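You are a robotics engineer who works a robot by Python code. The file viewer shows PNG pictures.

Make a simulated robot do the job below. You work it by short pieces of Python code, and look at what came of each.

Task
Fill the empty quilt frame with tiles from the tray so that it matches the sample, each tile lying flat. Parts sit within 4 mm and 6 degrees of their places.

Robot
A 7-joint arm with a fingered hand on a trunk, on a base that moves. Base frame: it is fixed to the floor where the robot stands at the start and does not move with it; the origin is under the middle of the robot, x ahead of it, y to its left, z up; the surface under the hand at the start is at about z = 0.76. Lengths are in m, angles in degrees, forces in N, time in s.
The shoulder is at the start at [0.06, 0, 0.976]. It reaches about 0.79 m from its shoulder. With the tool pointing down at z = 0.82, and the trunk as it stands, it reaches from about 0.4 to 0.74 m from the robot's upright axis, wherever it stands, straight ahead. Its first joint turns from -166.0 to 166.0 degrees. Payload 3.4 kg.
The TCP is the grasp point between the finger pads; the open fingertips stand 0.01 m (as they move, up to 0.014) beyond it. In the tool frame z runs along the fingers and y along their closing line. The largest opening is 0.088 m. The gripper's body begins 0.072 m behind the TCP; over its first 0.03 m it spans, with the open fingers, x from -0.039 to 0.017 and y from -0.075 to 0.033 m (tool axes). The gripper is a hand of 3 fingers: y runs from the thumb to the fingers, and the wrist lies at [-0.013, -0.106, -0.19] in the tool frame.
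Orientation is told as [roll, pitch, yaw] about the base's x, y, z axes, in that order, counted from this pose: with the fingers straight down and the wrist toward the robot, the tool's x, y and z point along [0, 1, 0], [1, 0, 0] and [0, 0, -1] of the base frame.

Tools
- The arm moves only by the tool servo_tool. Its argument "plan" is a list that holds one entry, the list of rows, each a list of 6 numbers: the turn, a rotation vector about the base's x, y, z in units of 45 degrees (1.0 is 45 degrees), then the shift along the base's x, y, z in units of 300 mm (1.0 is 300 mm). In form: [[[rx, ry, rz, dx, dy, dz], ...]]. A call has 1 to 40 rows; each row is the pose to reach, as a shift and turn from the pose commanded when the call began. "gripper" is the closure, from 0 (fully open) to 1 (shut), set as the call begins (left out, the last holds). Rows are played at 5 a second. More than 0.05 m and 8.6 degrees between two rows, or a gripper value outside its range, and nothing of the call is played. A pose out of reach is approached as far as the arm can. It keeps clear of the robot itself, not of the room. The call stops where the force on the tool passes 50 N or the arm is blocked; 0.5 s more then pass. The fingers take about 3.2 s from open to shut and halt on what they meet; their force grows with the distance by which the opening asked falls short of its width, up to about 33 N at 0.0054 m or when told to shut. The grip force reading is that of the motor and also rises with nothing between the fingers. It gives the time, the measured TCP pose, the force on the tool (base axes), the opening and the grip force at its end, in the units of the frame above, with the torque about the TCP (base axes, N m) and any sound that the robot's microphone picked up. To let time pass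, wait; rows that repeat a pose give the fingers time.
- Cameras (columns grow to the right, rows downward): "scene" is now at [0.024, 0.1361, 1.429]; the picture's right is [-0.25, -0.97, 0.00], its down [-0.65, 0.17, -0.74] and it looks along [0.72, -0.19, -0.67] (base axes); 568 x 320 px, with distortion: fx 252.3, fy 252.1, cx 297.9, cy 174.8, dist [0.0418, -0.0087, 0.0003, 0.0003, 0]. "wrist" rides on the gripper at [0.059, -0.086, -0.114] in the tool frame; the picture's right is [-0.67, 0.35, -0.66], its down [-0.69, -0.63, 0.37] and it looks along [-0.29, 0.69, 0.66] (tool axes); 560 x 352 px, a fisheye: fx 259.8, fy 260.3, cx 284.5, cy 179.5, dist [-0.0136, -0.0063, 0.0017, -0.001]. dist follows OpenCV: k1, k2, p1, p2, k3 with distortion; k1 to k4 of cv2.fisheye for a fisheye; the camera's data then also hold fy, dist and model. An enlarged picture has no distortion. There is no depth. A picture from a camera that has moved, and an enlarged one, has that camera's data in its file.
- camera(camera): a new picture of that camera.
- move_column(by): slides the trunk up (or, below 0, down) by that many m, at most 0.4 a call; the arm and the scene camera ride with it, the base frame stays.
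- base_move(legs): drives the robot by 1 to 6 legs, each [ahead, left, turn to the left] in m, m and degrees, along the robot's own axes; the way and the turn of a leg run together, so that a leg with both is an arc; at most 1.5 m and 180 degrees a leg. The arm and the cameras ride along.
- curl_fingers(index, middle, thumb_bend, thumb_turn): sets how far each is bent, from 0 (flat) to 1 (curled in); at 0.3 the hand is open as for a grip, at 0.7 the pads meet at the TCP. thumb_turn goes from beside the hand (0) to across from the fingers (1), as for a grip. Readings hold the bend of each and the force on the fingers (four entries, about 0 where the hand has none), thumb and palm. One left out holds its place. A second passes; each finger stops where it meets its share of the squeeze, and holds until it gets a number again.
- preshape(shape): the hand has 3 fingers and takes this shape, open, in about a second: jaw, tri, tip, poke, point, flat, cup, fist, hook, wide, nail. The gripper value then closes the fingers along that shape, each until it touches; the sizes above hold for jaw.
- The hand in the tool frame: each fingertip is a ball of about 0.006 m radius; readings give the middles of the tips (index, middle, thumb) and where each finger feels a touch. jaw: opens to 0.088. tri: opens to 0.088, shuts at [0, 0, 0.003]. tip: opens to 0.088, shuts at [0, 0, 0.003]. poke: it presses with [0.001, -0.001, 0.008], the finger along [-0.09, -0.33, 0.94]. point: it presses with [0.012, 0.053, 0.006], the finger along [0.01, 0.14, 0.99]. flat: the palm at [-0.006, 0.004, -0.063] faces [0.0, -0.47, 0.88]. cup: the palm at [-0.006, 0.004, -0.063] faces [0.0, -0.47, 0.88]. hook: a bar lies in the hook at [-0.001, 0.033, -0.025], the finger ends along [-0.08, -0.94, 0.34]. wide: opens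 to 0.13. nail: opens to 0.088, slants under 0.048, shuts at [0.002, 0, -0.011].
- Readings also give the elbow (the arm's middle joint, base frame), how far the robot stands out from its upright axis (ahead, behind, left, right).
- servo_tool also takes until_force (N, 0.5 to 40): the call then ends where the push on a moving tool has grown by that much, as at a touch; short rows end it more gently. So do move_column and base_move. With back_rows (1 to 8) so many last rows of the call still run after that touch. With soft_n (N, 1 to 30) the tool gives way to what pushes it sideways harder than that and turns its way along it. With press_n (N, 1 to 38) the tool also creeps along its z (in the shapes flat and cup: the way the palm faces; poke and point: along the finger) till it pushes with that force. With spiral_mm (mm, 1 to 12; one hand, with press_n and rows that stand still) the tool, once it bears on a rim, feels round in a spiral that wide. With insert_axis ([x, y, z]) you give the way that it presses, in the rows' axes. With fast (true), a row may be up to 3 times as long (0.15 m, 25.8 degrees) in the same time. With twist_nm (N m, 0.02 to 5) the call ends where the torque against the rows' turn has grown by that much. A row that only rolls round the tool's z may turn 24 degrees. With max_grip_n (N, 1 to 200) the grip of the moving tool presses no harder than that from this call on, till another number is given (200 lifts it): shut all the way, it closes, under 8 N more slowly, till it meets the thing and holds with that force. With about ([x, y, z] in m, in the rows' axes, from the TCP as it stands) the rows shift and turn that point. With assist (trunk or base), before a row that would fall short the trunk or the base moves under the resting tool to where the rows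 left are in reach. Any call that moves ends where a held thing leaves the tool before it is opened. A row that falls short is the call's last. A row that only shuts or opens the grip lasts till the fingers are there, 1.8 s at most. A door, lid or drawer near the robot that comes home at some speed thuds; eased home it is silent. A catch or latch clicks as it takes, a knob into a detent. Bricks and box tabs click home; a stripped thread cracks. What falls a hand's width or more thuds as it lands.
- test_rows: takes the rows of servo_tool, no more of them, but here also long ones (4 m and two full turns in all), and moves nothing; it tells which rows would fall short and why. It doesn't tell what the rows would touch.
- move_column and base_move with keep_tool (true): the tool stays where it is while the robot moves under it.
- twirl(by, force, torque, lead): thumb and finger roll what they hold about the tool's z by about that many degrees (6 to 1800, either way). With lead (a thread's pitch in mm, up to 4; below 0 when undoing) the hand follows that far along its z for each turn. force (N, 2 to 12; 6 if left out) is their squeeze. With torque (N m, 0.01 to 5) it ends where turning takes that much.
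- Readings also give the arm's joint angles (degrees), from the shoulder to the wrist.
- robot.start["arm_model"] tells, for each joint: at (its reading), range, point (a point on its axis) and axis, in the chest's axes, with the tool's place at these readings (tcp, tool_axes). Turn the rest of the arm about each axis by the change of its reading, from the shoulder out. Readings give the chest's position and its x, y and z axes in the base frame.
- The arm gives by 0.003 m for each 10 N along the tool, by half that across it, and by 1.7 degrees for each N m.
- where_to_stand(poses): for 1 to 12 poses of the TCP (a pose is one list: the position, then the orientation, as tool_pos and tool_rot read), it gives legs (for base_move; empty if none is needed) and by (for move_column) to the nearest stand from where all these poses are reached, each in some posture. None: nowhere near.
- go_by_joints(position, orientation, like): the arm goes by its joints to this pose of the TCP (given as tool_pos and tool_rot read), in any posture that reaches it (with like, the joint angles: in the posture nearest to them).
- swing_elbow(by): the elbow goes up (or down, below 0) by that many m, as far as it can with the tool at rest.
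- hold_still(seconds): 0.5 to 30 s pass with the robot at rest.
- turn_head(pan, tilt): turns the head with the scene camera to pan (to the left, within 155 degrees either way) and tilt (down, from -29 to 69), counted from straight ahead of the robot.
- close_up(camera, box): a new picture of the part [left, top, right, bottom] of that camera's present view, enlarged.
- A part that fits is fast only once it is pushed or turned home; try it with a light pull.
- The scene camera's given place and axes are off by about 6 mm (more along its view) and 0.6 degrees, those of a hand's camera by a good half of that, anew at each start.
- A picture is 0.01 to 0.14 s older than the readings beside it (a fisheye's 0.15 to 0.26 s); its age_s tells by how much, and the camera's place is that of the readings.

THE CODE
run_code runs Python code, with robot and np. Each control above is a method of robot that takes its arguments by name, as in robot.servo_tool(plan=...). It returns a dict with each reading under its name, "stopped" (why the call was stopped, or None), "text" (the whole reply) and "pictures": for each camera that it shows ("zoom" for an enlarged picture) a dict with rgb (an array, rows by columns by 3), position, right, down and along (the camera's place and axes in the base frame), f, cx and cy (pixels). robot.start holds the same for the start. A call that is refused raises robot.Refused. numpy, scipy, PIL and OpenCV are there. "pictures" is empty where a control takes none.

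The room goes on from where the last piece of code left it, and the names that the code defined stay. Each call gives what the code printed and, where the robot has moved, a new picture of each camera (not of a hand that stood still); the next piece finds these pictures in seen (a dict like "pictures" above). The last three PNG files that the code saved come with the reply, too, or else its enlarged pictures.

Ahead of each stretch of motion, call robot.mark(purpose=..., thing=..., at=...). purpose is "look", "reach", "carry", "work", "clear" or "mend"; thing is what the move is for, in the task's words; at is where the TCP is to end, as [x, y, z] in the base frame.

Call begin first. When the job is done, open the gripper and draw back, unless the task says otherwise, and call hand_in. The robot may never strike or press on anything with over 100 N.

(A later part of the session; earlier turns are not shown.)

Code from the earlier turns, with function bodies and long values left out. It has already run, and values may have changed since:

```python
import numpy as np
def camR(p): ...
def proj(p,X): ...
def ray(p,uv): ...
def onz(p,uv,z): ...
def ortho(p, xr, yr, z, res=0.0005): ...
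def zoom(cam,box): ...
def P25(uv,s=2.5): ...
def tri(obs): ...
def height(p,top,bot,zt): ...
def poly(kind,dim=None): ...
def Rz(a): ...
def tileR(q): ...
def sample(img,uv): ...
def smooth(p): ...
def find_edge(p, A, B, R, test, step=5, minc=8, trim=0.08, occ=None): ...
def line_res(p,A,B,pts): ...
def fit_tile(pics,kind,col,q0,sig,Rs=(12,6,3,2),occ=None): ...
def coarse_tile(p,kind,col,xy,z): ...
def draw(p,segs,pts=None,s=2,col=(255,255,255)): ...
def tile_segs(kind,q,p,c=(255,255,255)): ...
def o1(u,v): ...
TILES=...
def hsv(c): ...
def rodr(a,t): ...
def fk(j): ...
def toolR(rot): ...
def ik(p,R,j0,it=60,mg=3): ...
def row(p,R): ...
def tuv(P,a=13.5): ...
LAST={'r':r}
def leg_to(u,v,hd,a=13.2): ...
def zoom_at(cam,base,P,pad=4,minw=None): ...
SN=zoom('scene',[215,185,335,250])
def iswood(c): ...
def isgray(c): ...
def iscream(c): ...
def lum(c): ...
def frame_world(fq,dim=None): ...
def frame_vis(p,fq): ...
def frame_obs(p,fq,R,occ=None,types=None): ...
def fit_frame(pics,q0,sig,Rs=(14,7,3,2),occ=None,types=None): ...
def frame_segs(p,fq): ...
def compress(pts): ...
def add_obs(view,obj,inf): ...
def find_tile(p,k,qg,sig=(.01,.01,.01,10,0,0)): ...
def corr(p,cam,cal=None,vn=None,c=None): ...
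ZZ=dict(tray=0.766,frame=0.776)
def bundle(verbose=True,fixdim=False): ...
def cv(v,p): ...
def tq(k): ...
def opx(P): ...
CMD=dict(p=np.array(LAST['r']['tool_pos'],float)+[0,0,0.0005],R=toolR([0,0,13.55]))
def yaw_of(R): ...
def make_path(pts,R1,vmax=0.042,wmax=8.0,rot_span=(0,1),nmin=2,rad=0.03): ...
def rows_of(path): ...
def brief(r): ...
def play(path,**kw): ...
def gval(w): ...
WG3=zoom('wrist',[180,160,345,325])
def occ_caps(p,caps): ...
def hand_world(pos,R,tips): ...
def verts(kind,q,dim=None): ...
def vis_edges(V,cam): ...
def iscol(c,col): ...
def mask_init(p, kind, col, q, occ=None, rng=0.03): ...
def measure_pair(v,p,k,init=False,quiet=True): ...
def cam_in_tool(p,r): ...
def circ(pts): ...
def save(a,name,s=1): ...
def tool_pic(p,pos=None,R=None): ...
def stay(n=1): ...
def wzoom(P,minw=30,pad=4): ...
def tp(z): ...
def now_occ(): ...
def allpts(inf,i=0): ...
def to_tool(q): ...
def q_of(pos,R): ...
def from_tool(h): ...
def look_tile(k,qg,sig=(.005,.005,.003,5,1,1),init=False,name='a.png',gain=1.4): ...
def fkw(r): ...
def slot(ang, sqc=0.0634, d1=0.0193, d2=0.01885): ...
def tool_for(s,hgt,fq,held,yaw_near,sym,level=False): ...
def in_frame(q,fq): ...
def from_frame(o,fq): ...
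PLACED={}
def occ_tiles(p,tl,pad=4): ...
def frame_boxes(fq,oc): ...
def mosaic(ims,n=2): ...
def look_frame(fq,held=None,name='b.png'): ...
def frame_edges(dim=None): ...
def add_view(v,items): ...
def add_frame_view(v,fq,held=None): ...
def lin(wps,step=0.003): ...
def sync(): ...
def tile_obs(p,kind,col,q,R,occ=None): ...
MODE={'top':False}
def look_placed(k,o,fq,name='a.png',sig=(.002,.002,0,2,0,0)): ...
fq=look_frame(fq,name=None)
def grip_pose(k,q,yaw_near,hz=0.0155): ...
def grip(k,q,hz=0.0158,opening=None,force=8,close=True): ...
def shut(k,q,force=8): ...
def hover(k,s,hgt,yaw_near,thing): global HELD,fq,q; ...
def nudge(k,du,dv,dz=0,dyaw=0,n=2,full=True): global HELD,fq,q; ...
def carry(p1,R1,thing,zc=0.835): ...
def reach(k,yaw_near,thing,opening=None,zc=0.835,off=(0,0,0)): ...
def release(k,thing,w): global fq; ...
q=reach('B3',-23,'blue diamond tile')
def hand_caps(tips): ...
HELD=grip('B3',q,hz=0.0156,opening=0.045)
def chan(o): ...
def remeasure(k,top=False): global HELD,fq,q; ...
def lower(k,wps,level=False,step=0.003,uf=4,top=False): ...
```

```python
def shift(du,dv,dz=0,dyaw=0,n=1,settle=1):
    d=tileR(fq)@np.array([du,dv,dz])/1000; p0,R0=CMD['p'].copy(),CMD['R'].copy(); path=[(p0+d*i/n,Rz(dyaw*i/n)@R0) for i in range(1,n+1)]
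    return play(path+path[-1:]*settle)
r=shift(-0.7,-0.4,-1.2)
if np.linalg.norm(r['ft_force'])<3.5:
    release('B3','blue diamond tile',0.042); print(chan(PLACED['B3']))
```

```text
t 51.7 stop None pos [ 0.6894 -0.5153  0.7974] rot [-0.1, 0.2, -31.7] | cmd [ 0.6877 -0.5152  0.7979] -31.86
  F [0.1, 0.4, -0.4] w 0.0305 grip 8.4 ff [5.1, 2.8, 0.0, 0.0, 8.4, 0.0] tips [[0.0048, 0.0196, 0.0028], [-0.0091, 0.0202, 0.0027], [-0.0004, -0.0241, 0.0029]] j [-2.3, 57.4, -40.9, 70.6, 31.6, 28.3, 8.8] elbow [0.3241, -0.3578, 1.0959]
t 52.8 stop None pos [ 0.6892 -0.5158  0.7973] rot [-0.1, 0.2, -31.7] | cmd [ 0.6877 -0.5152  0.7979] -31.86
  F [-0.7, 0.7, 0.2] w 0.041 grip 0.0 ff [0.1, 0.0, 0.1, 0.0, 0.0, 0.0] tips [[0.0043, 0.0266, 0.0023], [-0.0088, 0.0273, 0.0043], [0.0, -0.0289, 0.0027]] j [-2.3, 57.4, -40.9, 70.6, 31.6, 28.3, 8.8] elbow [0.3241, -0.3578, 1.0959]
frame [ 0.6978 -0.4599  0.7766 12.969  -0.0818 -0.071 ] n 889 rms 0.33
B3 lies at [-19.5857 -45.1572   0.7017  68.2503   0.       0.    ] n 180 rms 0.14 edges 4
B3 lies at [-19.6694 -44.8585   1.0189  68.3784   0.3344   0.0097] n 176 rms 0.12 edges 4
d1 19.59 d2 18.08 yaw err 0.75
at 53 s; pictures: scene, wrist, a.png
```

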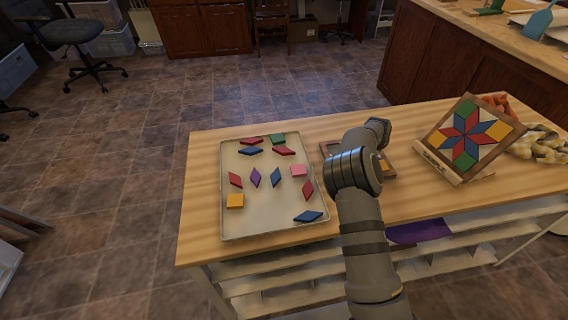

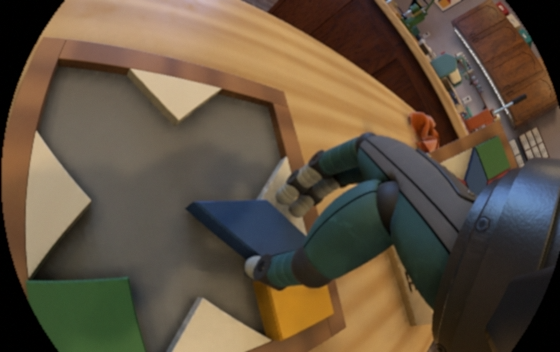

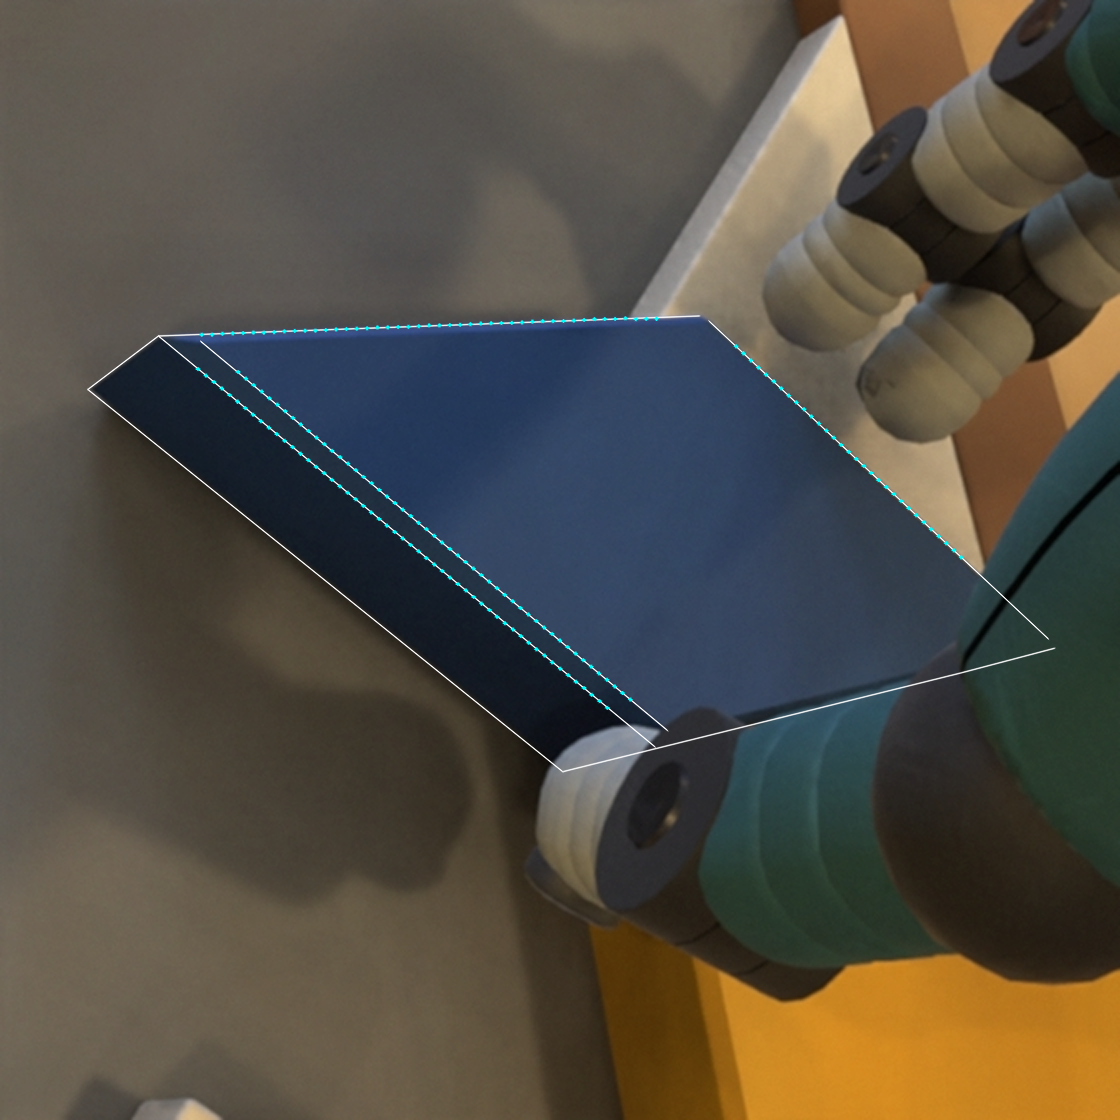

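```python
def tips_in_frame(): return ((np.array(LAST['r']['fingertips'])@CMD['R'].T+CMD['p'])-fq[:3])@tileR(fq)*1000
print(tips_in_frame())
def fmove(wps,step=0.004,settle=2,**kw):
    p0,R0=CMD['p'].copy(),CMD['R'].copy(); path=lin([(p0+tileR(fq)@np.array(w)/1000,R0) for w in wps],step); s0=sync()
    r=play(path+path[-1:]*settle,**kw)
    if r['stopped']: CMD['p']=p0+sync()-s0
    print('  mean F',r.get('mean force'),r.get('touch')); return r
robot.mark(purpose='work',thing='blue diamond tile',at=(CMD['p']+tileR(fq)@[0.0075,0.0025,-0.003]).tolist())
r=fmove([(4,4.2,-0.8),(7.6,7.6,-3),(7.6,4.6,-3),(7.6,2.5,-3)],step=0.006,until_force=3)
fq=look_frame(fq,name=None); PLACED['B3']=look_placed('B3',PLACED['B3']+[0,-1,0,-0.4,0,0],fq); print(chan(PLACED['B3'])); print(tips_in_frame())
```

```text
[[ -0.3444 -67.375   18.8767]
 [ -9.0854 -77.1556  16.8681]
 [-42.7365 -31.2957  18.5745]]
t 54.2 stop None pos [ 0.696  -0.512   0.7958] rot [-0.1, 0.2, -31.7] | cmd [ 0.6945 -0.5111  0.7949] -31.86
  F [-0.9, 0.2, 0.7] w 0.0413 grip 0.0 ff [0.0, 0.1, 0.0, 0.0, 0.3, 0.0] tips [[0.0044, 0.0278, 0.0018], [-0.0088, 0.0273, 0.0043], [-0.0008, -0.0279, 0.0031]] j [-2.3, 58.9, -41.2, 68.5, 31.5, 29.1, 10.1] elbow [0.3285, -0.3549, 1.0878]
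  mean F [0.14, 0.05, 0.21] None
frame [ 0.699  -0.4608  0.7756 12.9494 -0.0861 -0.086 ] n 848 rms 0.34
B3 lies at [-19.2084 -45.4572   0.7025  67.8023  -0.       0.    ] n 147 rms 0.15 edges 4
d1 19.21 d2 18.56 yaw err 0.30
[[  7.2289 -64.5235  17.3219]
 [ -2.4316 -73.5311  14.8166]
 [-35.9528 -28.9545  16.1346]]
at 54 s; pictures: scene, wrist, a.png
```

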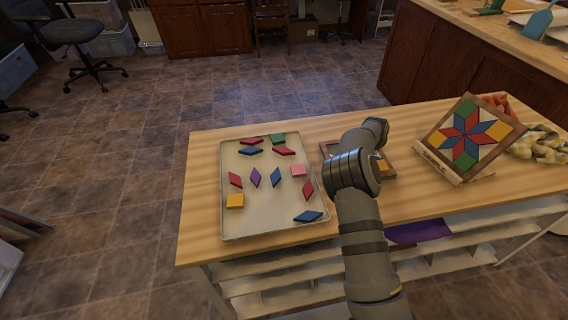

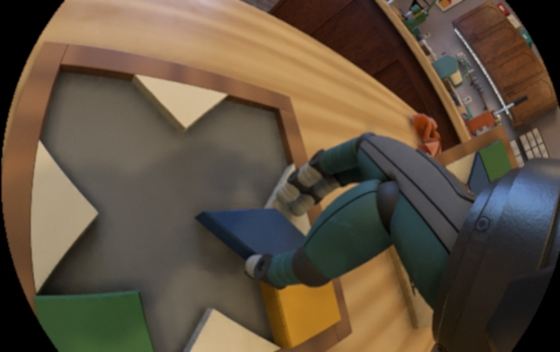

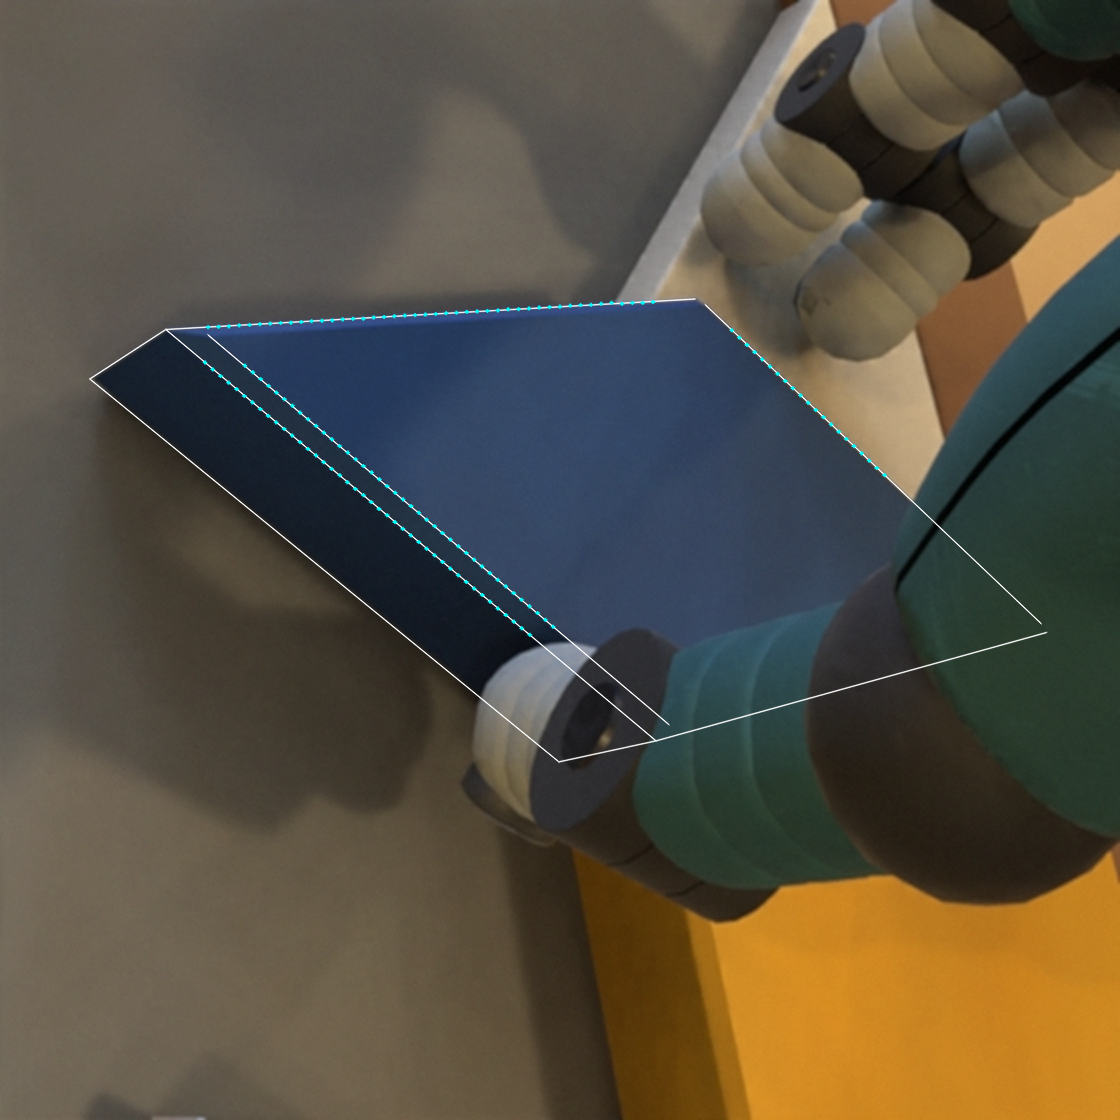

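```python
r=fmove([(0,-1.6,0)],until_force=3)
fq=look_frame(fq,name=None); PLACED['B3']=look_placed('B3',PLACED['B3']+[0,-0.7,0,-0.2,0,0],fq); print(chan(PLACED['B3'])); print(tips_in_frame())
PLACED['Y2']=look_placed('Y2',PLACED['Y2'],fq,name=None)
```

```text
t 55.0 stop None pos [ 0.6966 -0.5124  0.7953] rot [-0.1, 0.2, -31.7] | cmd [ 0.6949 -0.5126  0.7949] -31.86
  F [-0.6, 0.5, 0.6] w 0.0416 grip 0.1 ff [0.0, 0.0, 0.1, 0.1, 1.0, 0.0] tips [[0.0044, 0.0278, 0.0018], [-0.0088, 0.0273, 0.0043], [0.0, -0.0288, 0.0036]] j [-1.9, 59.2, -41.1, 67.9, 31.5, 29.4, 10.0] elbow [0.3287, -0.3573, 1.0889]
  mean F [-0.67, 0.6, 0.19] [None, None, [0.0001, -0.0224, 0.0053]]
frame [ 0.6985 -0.4601  0.776  12.9794 -0.1092 -0.1234] n 859 rms 0.34
B3 lies at [-18.6816 -45.6617   0.7028  67.1317   0.       0.    ] n 150 rms 0.14 edges 4
d1 18.68 d2 19.08 yaw err -0.37
[[  7.4733 -66.9098  16.9046]
 [ -2.1933 -75.911   14.3996]
 [-35.7653 -30.1146  15.2629]]
Y2 lies at [-63.4916 -63.2082   0.7      0.0496   0.       0.    ] n 187 rms 0.17 edges 4
at 55 s; pictures: scene, wrist, a.png
```

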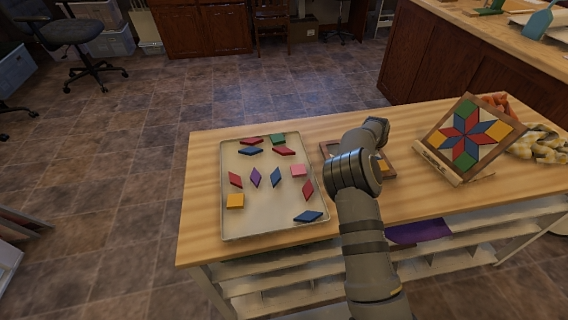

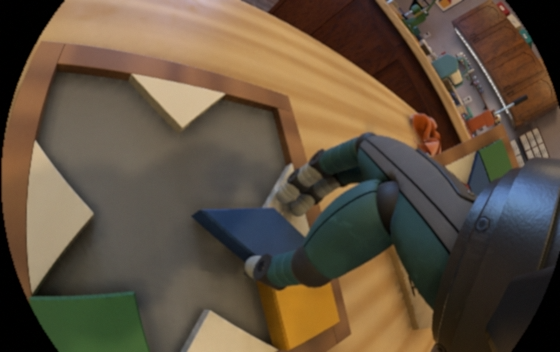

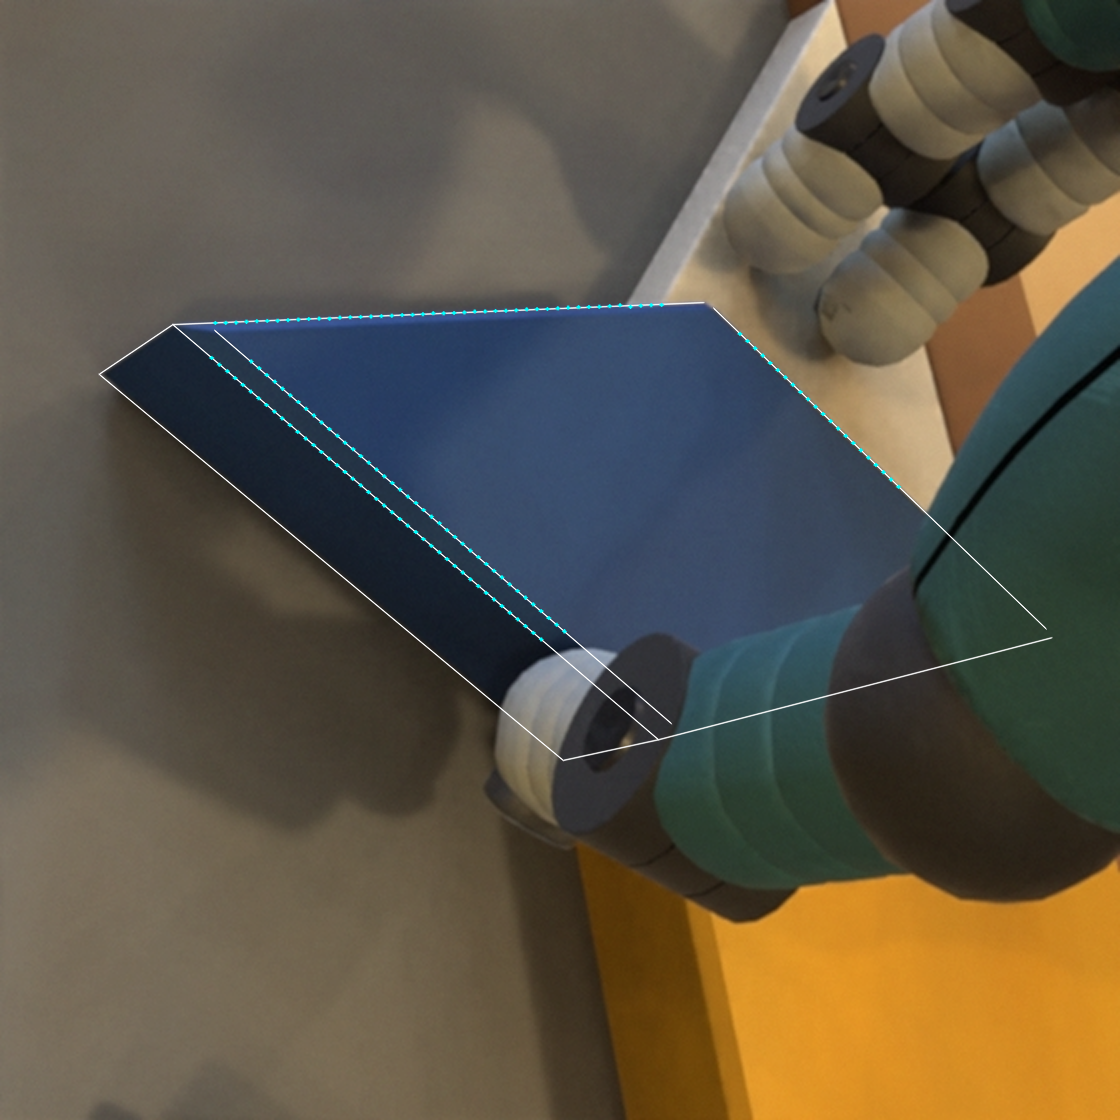

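```python
ZZ['tray']=0.7640
q=reach('B4',-7,'blue diamond tile',0.048)
z=zoom('wrist',[150,170,330,350]); save(z['rgb']*1.3,'b.png',2); ZB4=z
```

```text
t 58.5 stop None pos [ 0.4481 -0.293   0.8032] rot [0.1, 0.1, -6.8] | cmd [ 0.4461 -0.2913  0.8035] -6.77
  F [-0.4, 0.0, -0.8] w 0.0481 grip 0.1 ff [0.0, 0.0, 0.1, 0.0, 0.0, 0.0] tips [[0.0048, 0.0288, 0.0035], [-0.0084, 0.0297, 0.0044], [-0.0006, -0.031, 0.0027]] j [-79.0, 21.1, -72.3, 138.5, 12.3, 2.9, 22.0] elbow [0.1211, -0.2927, 1.212]
B4 [  0.4457  -0.2881   0.7638 105.841   -0.1535  -0.1787] n 186 rms 0.14 edges 7 f 947.9 in tool [ 3.13   -0.7715 39.6966]
at 59 s; pictures: scene, wrist, a.png, b.png
```

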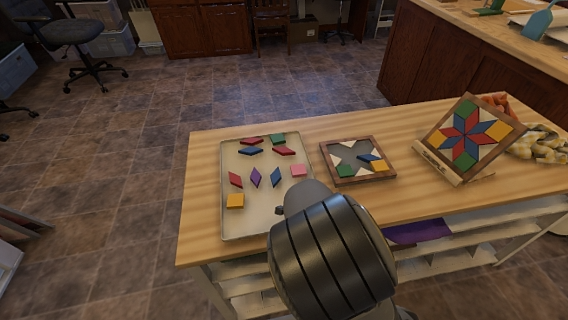

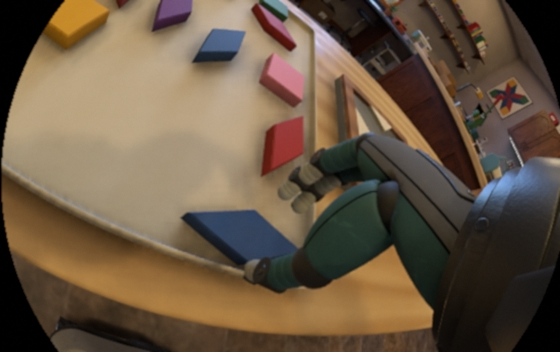

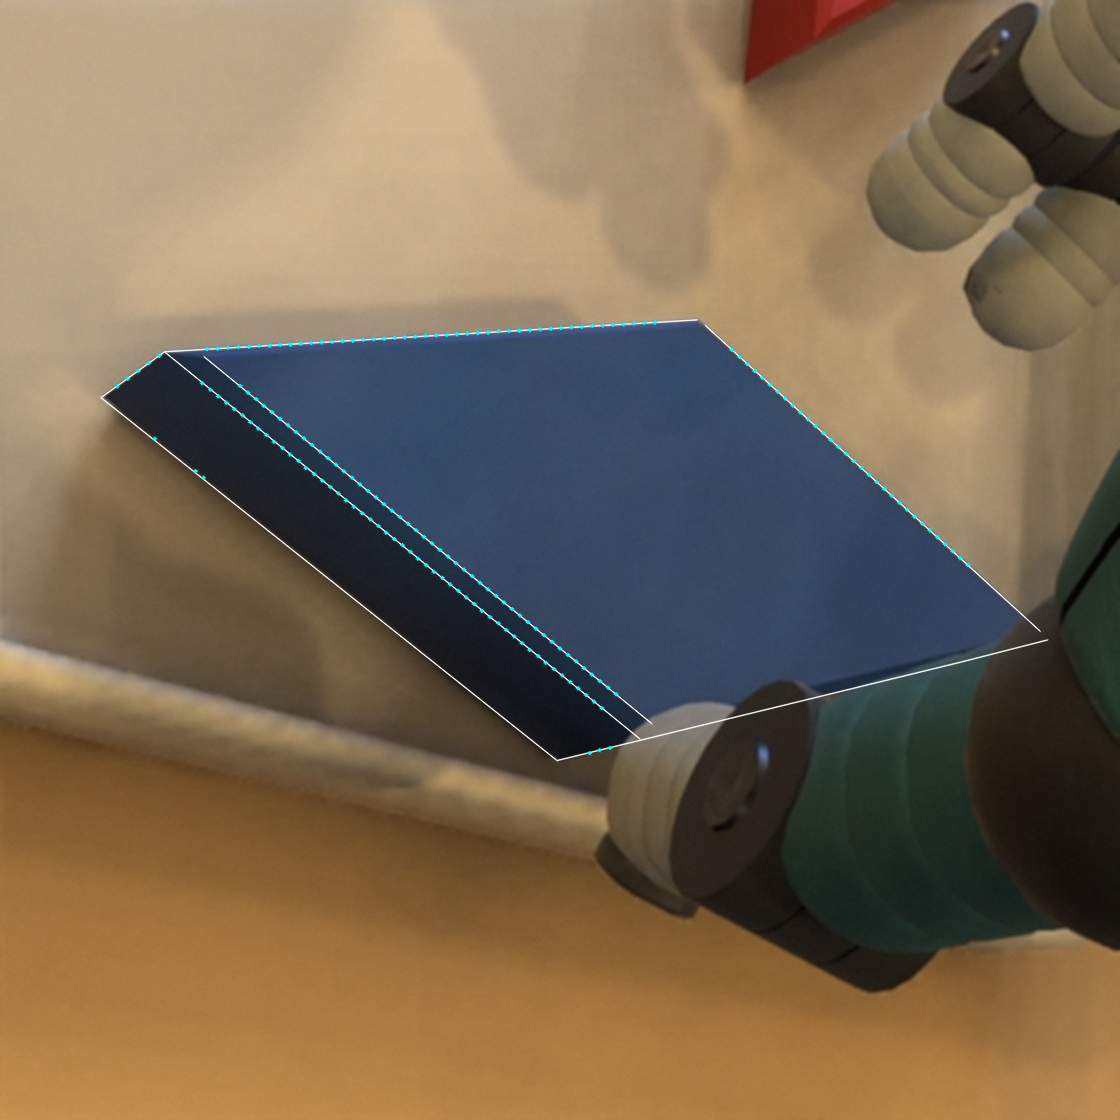

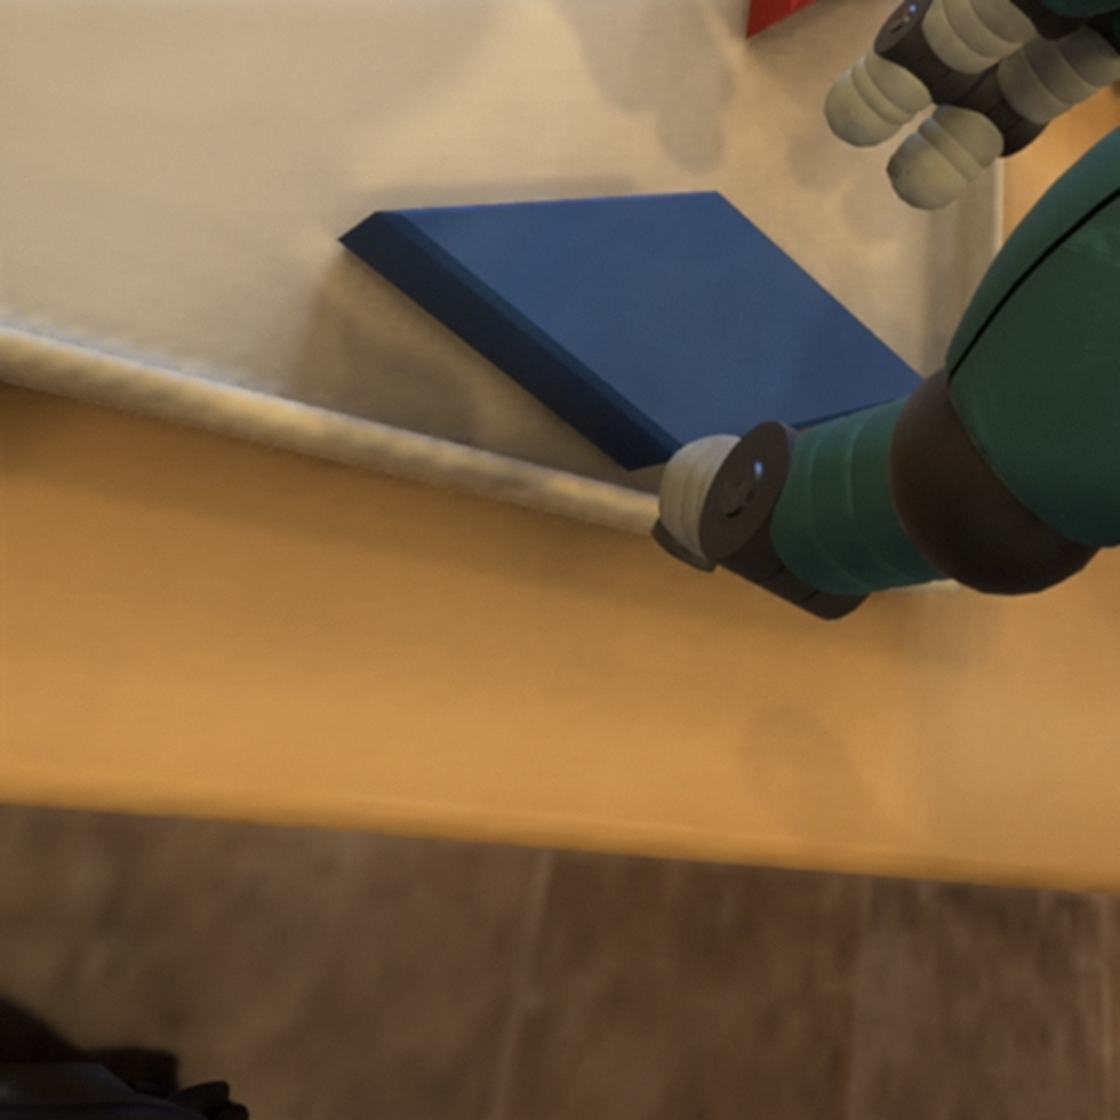

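```python
qB4=q.copy()
def rimline(p,uv,z,vq):
    P=tuv(onz(p,uv,z),13.25); return np.interp(0,[0,1],[0,1])+P[0,0]+(vq-P[0,1])*(P[1,0]-P[0,0])/(P[1,1]-P[0,1])
vq=-0.32; pb=tp(ZB4)
for h in (0.006,0.009,0.012,0.015,0.018):
    print(h,'here',round(rimline(pb,P25([(20,326),(650,490)],2),q[2]+h,vq)-tuv(q[:3],13.25)[0,0],4),
      'above in',round(rimline(cv('w3',WG3),P25([(555,0),(10,762)],2),0.7651+h,vq)-tuv(tq('B4')[:3],13.25)[0,0],4),
      'above out',round(rimline(cv('w3',WG3),P25([(520,0),(0,688)],2),0.7651+h,vq)-tuv(tq('B4')[:3],13.25)[0,0],4),
      'scene',round(rimline(cv('s2',SN),P25([(572,567),(778,526)]),0.7651+h,vq)-tuv(tq('B4')[:3],13.25)[0,0],4),
      'at thumb',round(rimline(pb,P25([(20,326),(650,490)],2),q[2]+h,-0.378)-tuv(q[:3],13.25)[0,0],4))
g,R=grip_pose('B4',q,-7,0.0156); print('thumb gripping',tuv(g+R@[0,-0.023,0]-q[:3],13.25),'open',tuv(g+R@[0,-0.027,0]-q[:3],13.25))
z=zoom('wrist',[270,90,340,160]); save(z['rgb']*1.3,'a.png',2); ZR=z
z=zoom('scene',[205,200,300,253]); save(z['rgb']*1.3,'b.png',2.5)
```

```text
0.006 here -0.0239 above in -0.024 above out -0.0289 scene -0.0214 at thumb -0.0227
0.009 here -0.0246 above in -0.0246 above out -0.0294 scene -0.0231 at thumb -0.0234
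0.012 here -0.0254 above in -0.0253 above out -0.03 scene -0.0249 at thumb -0.0242
0.015 here -0.0261 above in -0.026 above out -0.0306 scene -0.0267 at thumb -0.0249
0.018 here -0.0269 above in -0.0267 above out -0.0312 scene -0.0285 at thumb -0.0257
thumb gripping [[-0.0226  0.0052  0.0156]] open [[-0.0263  0.0066  0.0156]]
at 59 s; pictures: a.png, b.png
```

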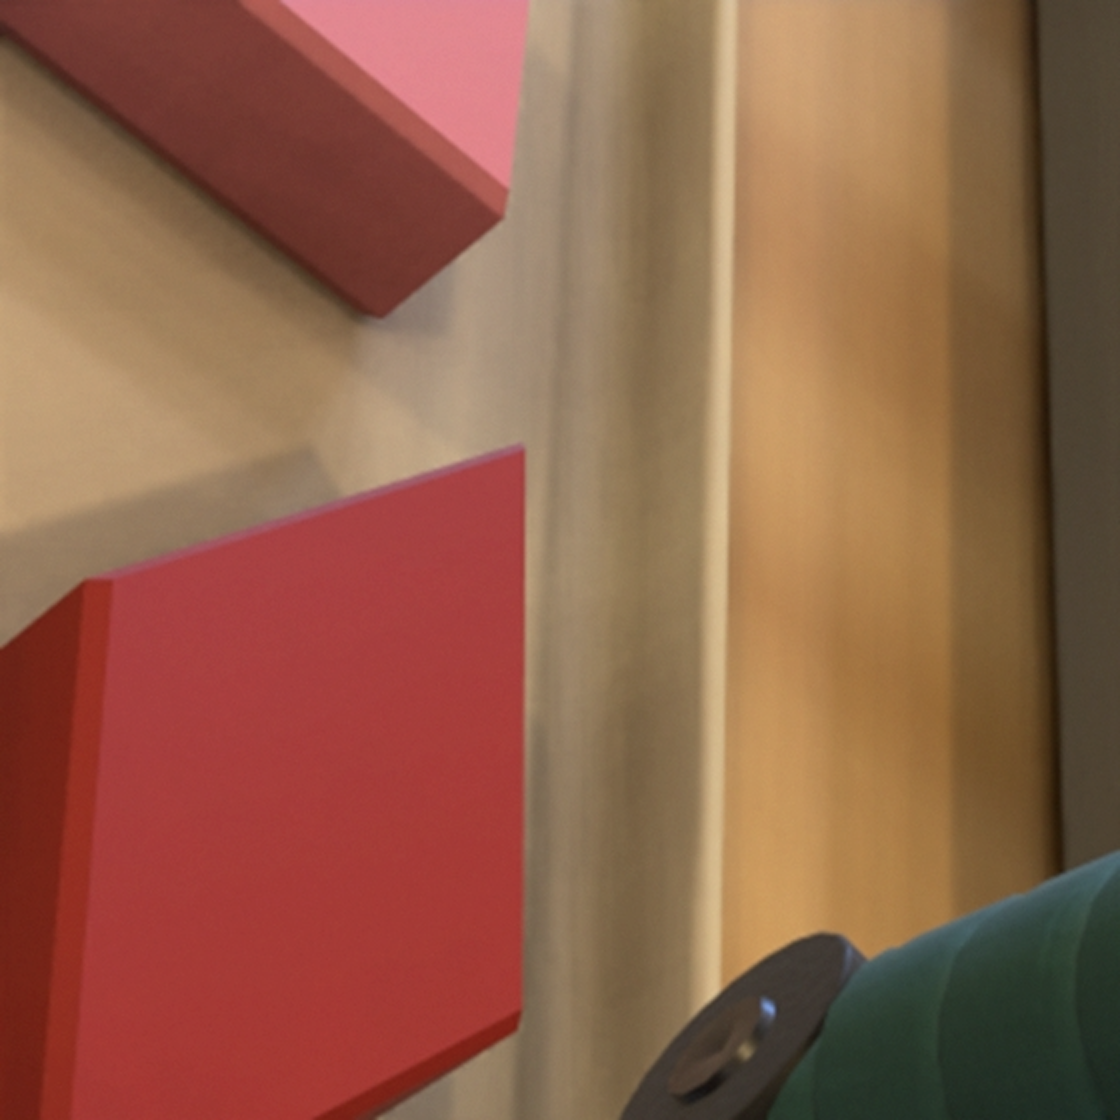

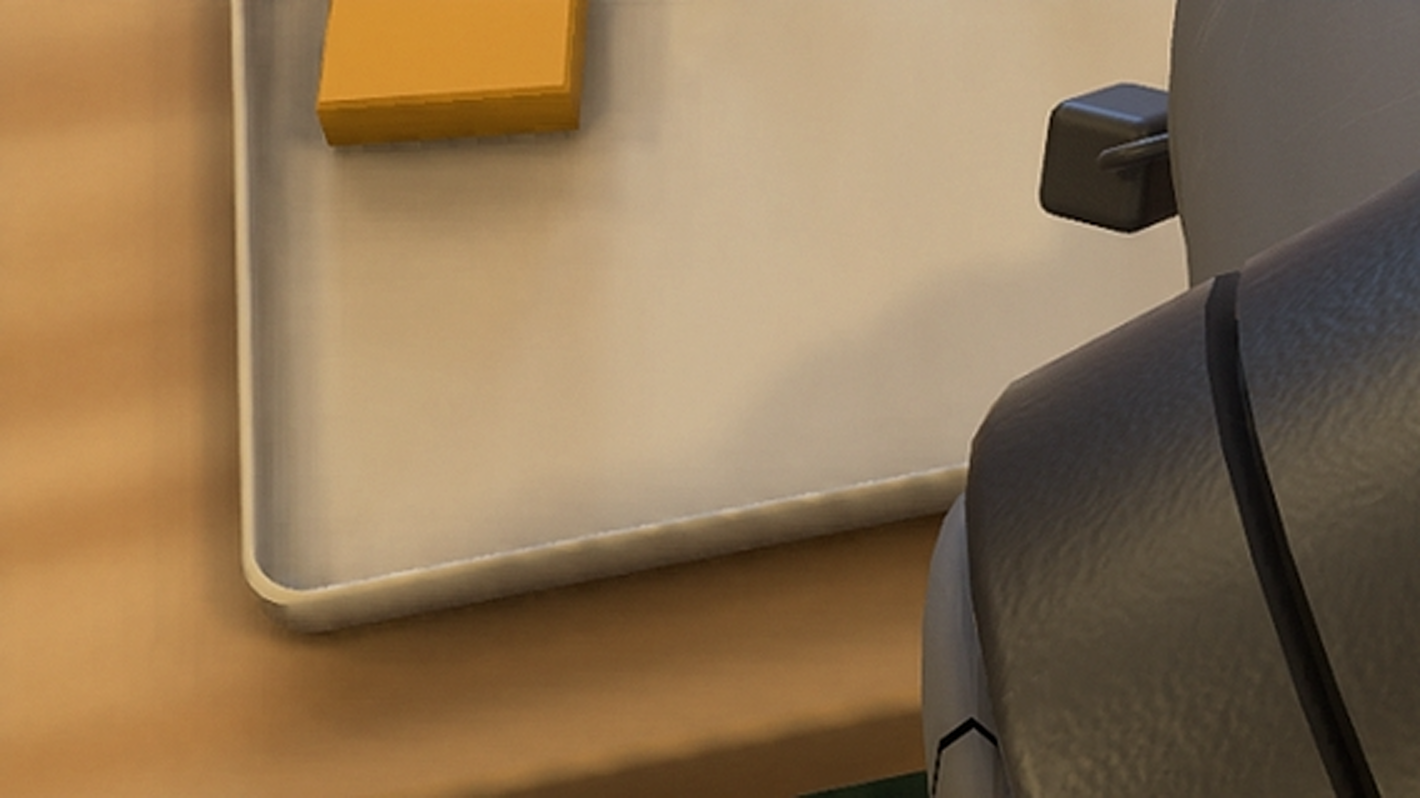

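```python
g,R=grip_pose('B4',qB4,-7,0.0156)
a=qB4[:3]+R@[0,0.0092,-0.0229]; b=qB4[:3]+R@[0,0.0125,-0.0222]; c=qB4[:3]+R@[0,0.0232,-0.0220]
robot.mark(purpose='work',thing='blue diamond tile',at=c.tolist())
path=make_path([a+[0,0,0.008],a],R,vmax=0.008,rad=0.002)+[(b,R)]+[(b+(c-b)*t,R) for t in (0.35,0.7,1)]
p0=CMD['p'].copy(); s0=sync()
r=play(path+path[-1:],until_force=5); print(r.get('touch'))
if r['stopped']: CMD['p']=p0+sync()-s0
qg=qB4.copy(); qg[:3]+=R@[0,0.013,0]
q=look_tile('B4',qg,sig=(.005,.005,.002,8,.4,.4),init=True); print(R.T@(q-qB4)[:3]*1000)
```

```text
t 60.9 stop None pos [ 0.4705 -0.2907  0.7871] rot [0.1, 0.1, -6.8] | cmd [ 0.4688 -0.2908  0.7858] -6.66
  F [0.2, -1.0, -0.2] w 0.0481 grip 0.0 ff [0.1, 0.0, 0.1, 0.0, 0.1, 0.1] tips [[0.0048, 0.0288, 0.0035], [-0.0084, 0.0297, 0.0044], [-0.0006, -0.031, 0.0027]] j [-60.9, 23.7, -55.7, 133.5, 12.5, 0.6, 21.2] elbow [0.155, -0.2905, 1.2077]
None
B4 [  0.4599  -0.2897   0.7631 105.4831  -0.324   -0.5534] n 185 rms 0.13 edges 6 f 871.2 in tool [ 0.0943 -8.9485 22.7357]
[ 0.0943 14.2515  0.7357]
at 61 s; pictures: scene, wrist, a.png
```

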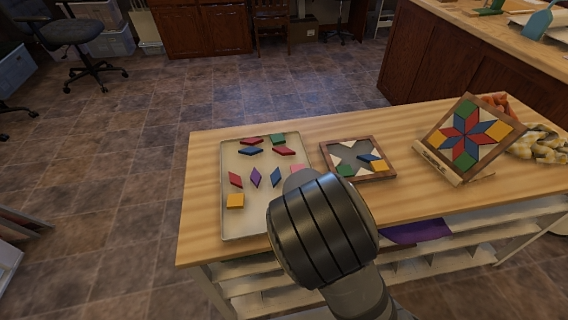

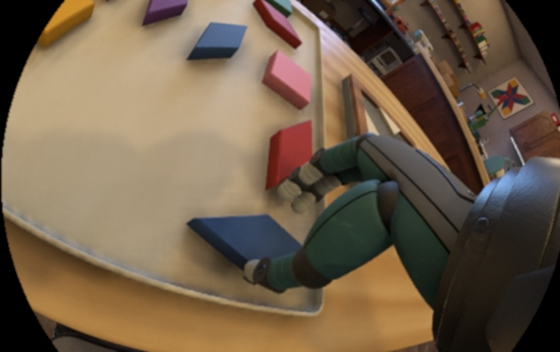

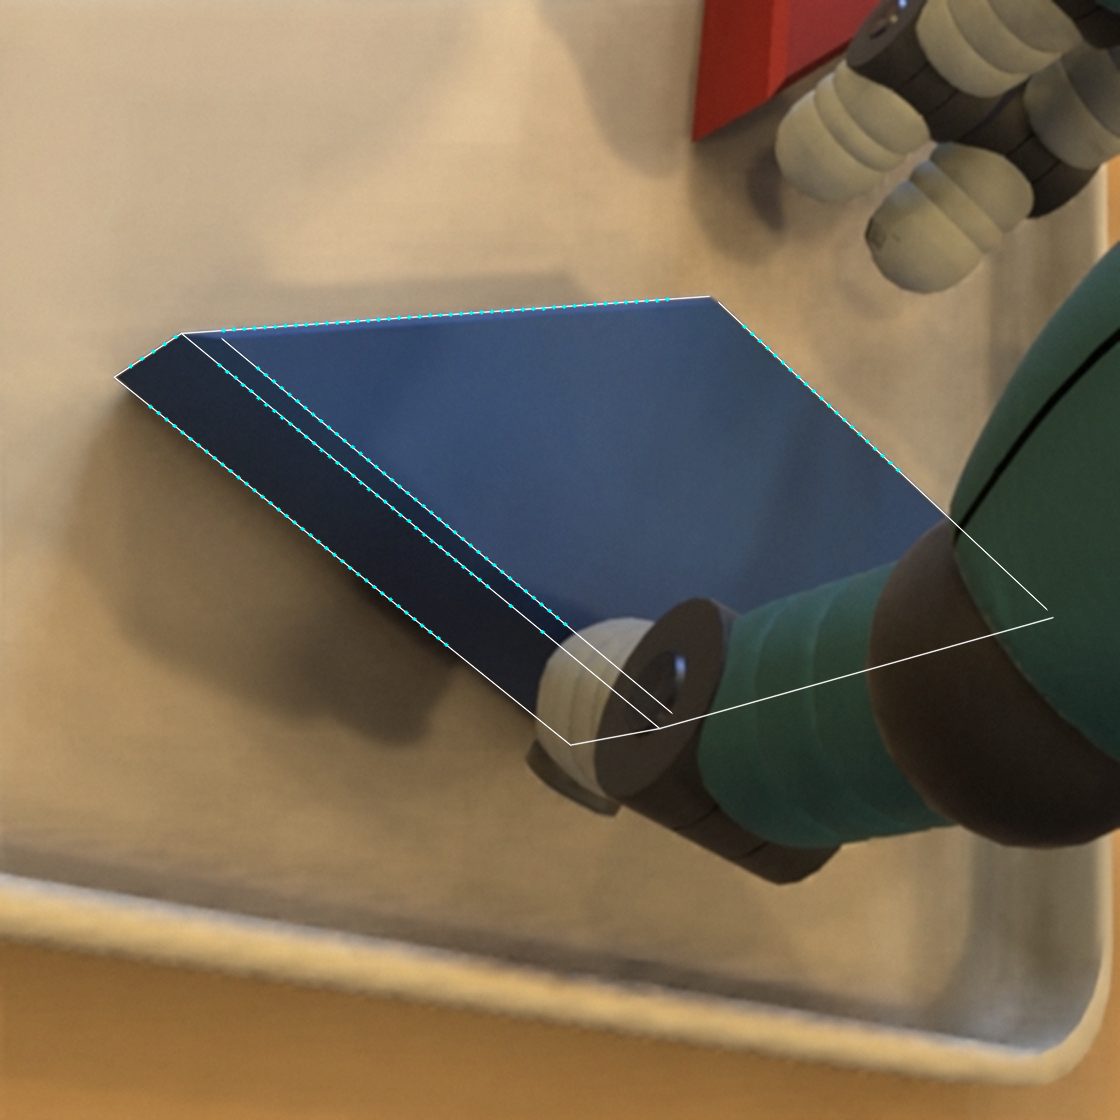

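```python
g,R=grip_pose('B4',q,-7,0.0156); g=g+R@[0.001,0.0015,0]
robot.mark(purpose='reach',thing='blue diamond tile',at=g.tolist())
p0=CMD['p'].copy(); m1=p0+(g-p0)*[0.55,0.55,0.12]; m2=p0+(g-p0)*[0.95,0.95,0.6]
r=play([(m1,R),(m2,R),(g,R)],gripper=gval(0.044))
assert max(r['finger forces'])<1 and np.linalg.norm(r['ft_force'])<2.5
HELD=shut('B4',q)
```

```text
t 61.9 stop None pos [ 0.4617 -0.2919  0.7787] rot [0.1, 0.1, -6.9] | cmd [ 0.4612 -0.2917  0.7787] -7.02
  F [-0.8, 0.3, -0.4] w 0.0433 grip 0.1 ff [0.0, 0.1, 0.0, 0.0, 0.1, 0.0] tips [[0.0051, 0.0282, 0.0033], [-0.0086, 0.0281, 0.0049], [-0.0004, -0.0273, 0.0021]] j [-61.2, 23.9, -55.1, 135.5, 12.9, -1.5, 21.7] elbow [0.1522, -0.2845, 1.2054]
t 63.4 stop None pos [ 0.4616 -0.2919  0.7786] rot [0.1, 0.1, -6.8] | cmd [ 0.4612 -0.2917  0.7787] -7.02
  F [0.5, 0.1, 1.1] w 0.0319 grip 7.9 ff [5.2, 3.0, 0.0, 0.1, 8.3, 0.0] tips [[0.0049, 0.0209, 0.0035], [-0.0087, 0.0209, 0.0036], [0.0006, -0.0231, 0.0015]] j [-61.2, 23.9, -55.1, 135.5, 12.9, -1.5, 21.6] elbow [0.1522, -0.2845, 1.2054]
  touch [[0.0057, 0.0174, 0.0032], [-0.0093, 0.0175, 0.0028], [0.0004, -0.0189, 0.0029]]
B4 [  0.4611  -0.2898   0.7642 104.6806  -0.9295  -0.4366] n 184 rms 0.16 edges 6 f 907.5 in tool [ 1.8192 -0.2544 14.5059]
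at 63 s; pictures: scene, wrist, a.png
```

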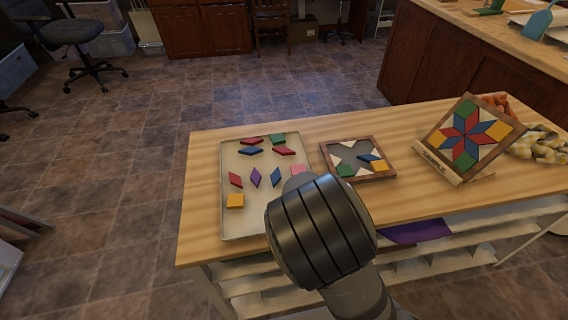

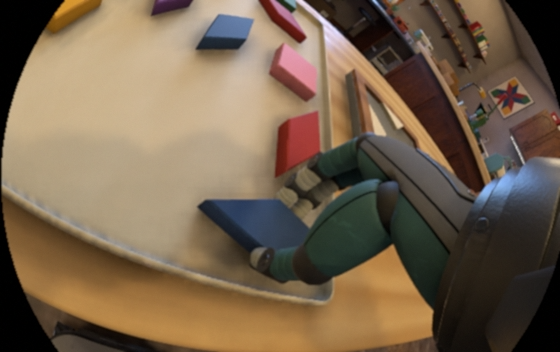

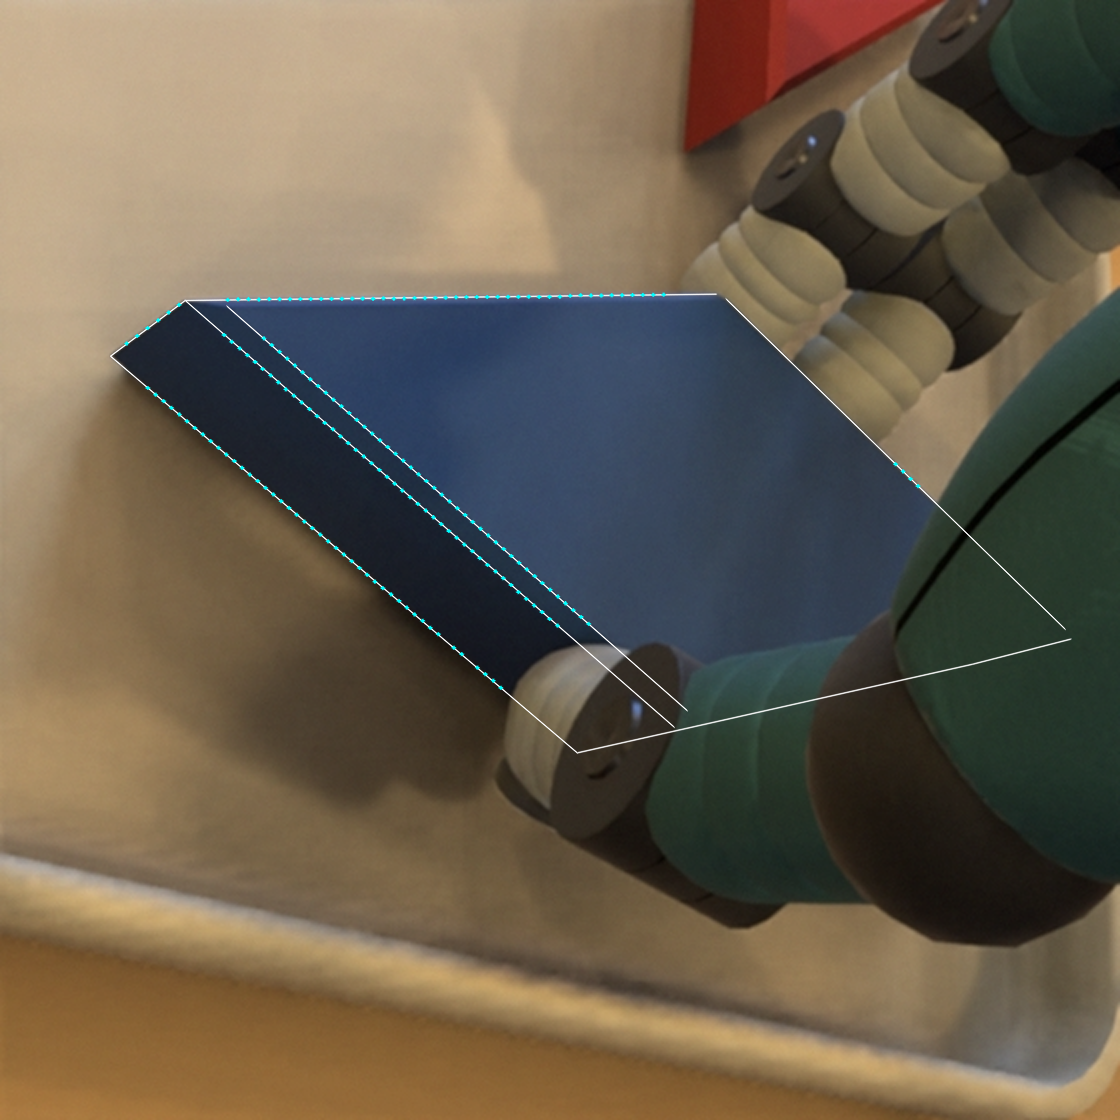

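```python
hover('B4',slot(157.5,d1=0.0180,d2=0.0178),0.0185,58,'blue diamond tile')
PLACED['B3']=look_placed('B3',PLACED['B3'],fq,name='c.png'); print(chan(PLACED['B3']))
look_placed('G2',PLACED['G2'],fq,name=None)
```

```text
t 67.8 stop None pos [ 0.6564 -0.454   0.8099] rot [-0.1, -0.1, 59.0] | cmd [ 0.6538 -0.4536  0.809 ] 58.96
  F [0.1, 0.2, -0.5] w 0.0311 grip 8.0 ff [4.6, 3.1, 0.1, 0.1, 7.8, 0.0] tips [[0.0049, 0.0209, 0.0035], [-0.0093, 0.021, 0.005], [0.0006, -0.0231, 0.0015]] j [28.3, 58.5, -3.4, 53.4, 43.6, 64.8, -93.5] elbow [0.3256, -0.4619, 1.0826]
  touch [[0.0049, 0.0175, 0.0035], [-0.0092, 0.0176, 0.0041], [0.0001, -0.0195, 0.0012]]
B4 [  0.6521  -0.453    0.7942 170.3746   0.2365  -0.8312] n 130 rms 0.14 edges 6 f 903.7 in tool [ 1.699  -0.2924 14.7825]
frame [ 0.6968 -0.4611  0.7761 13.0981 -0.0093  0.0586] n 771 rms 0.22
tile in frame [-41.7127  17.988   18.0972 157.2765   0.0378  -0.9224] aim [-43.173  18.    157.5  ]
B3 lies at [-18.5799 -45.644    0.7029  67.2285  -0.      -0.    ] n 161 rms 0.06 edges 6
d1 18.58 d2 19.14 yaw err -0.27
G2 lies at [-62.7222  63.3492   0.6997   0.1888  -0.      -0.    ] n 254 rms 0.21 edges 5
at 68 s; pictures: scene, wrist, a.png, b.png, c.png
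```

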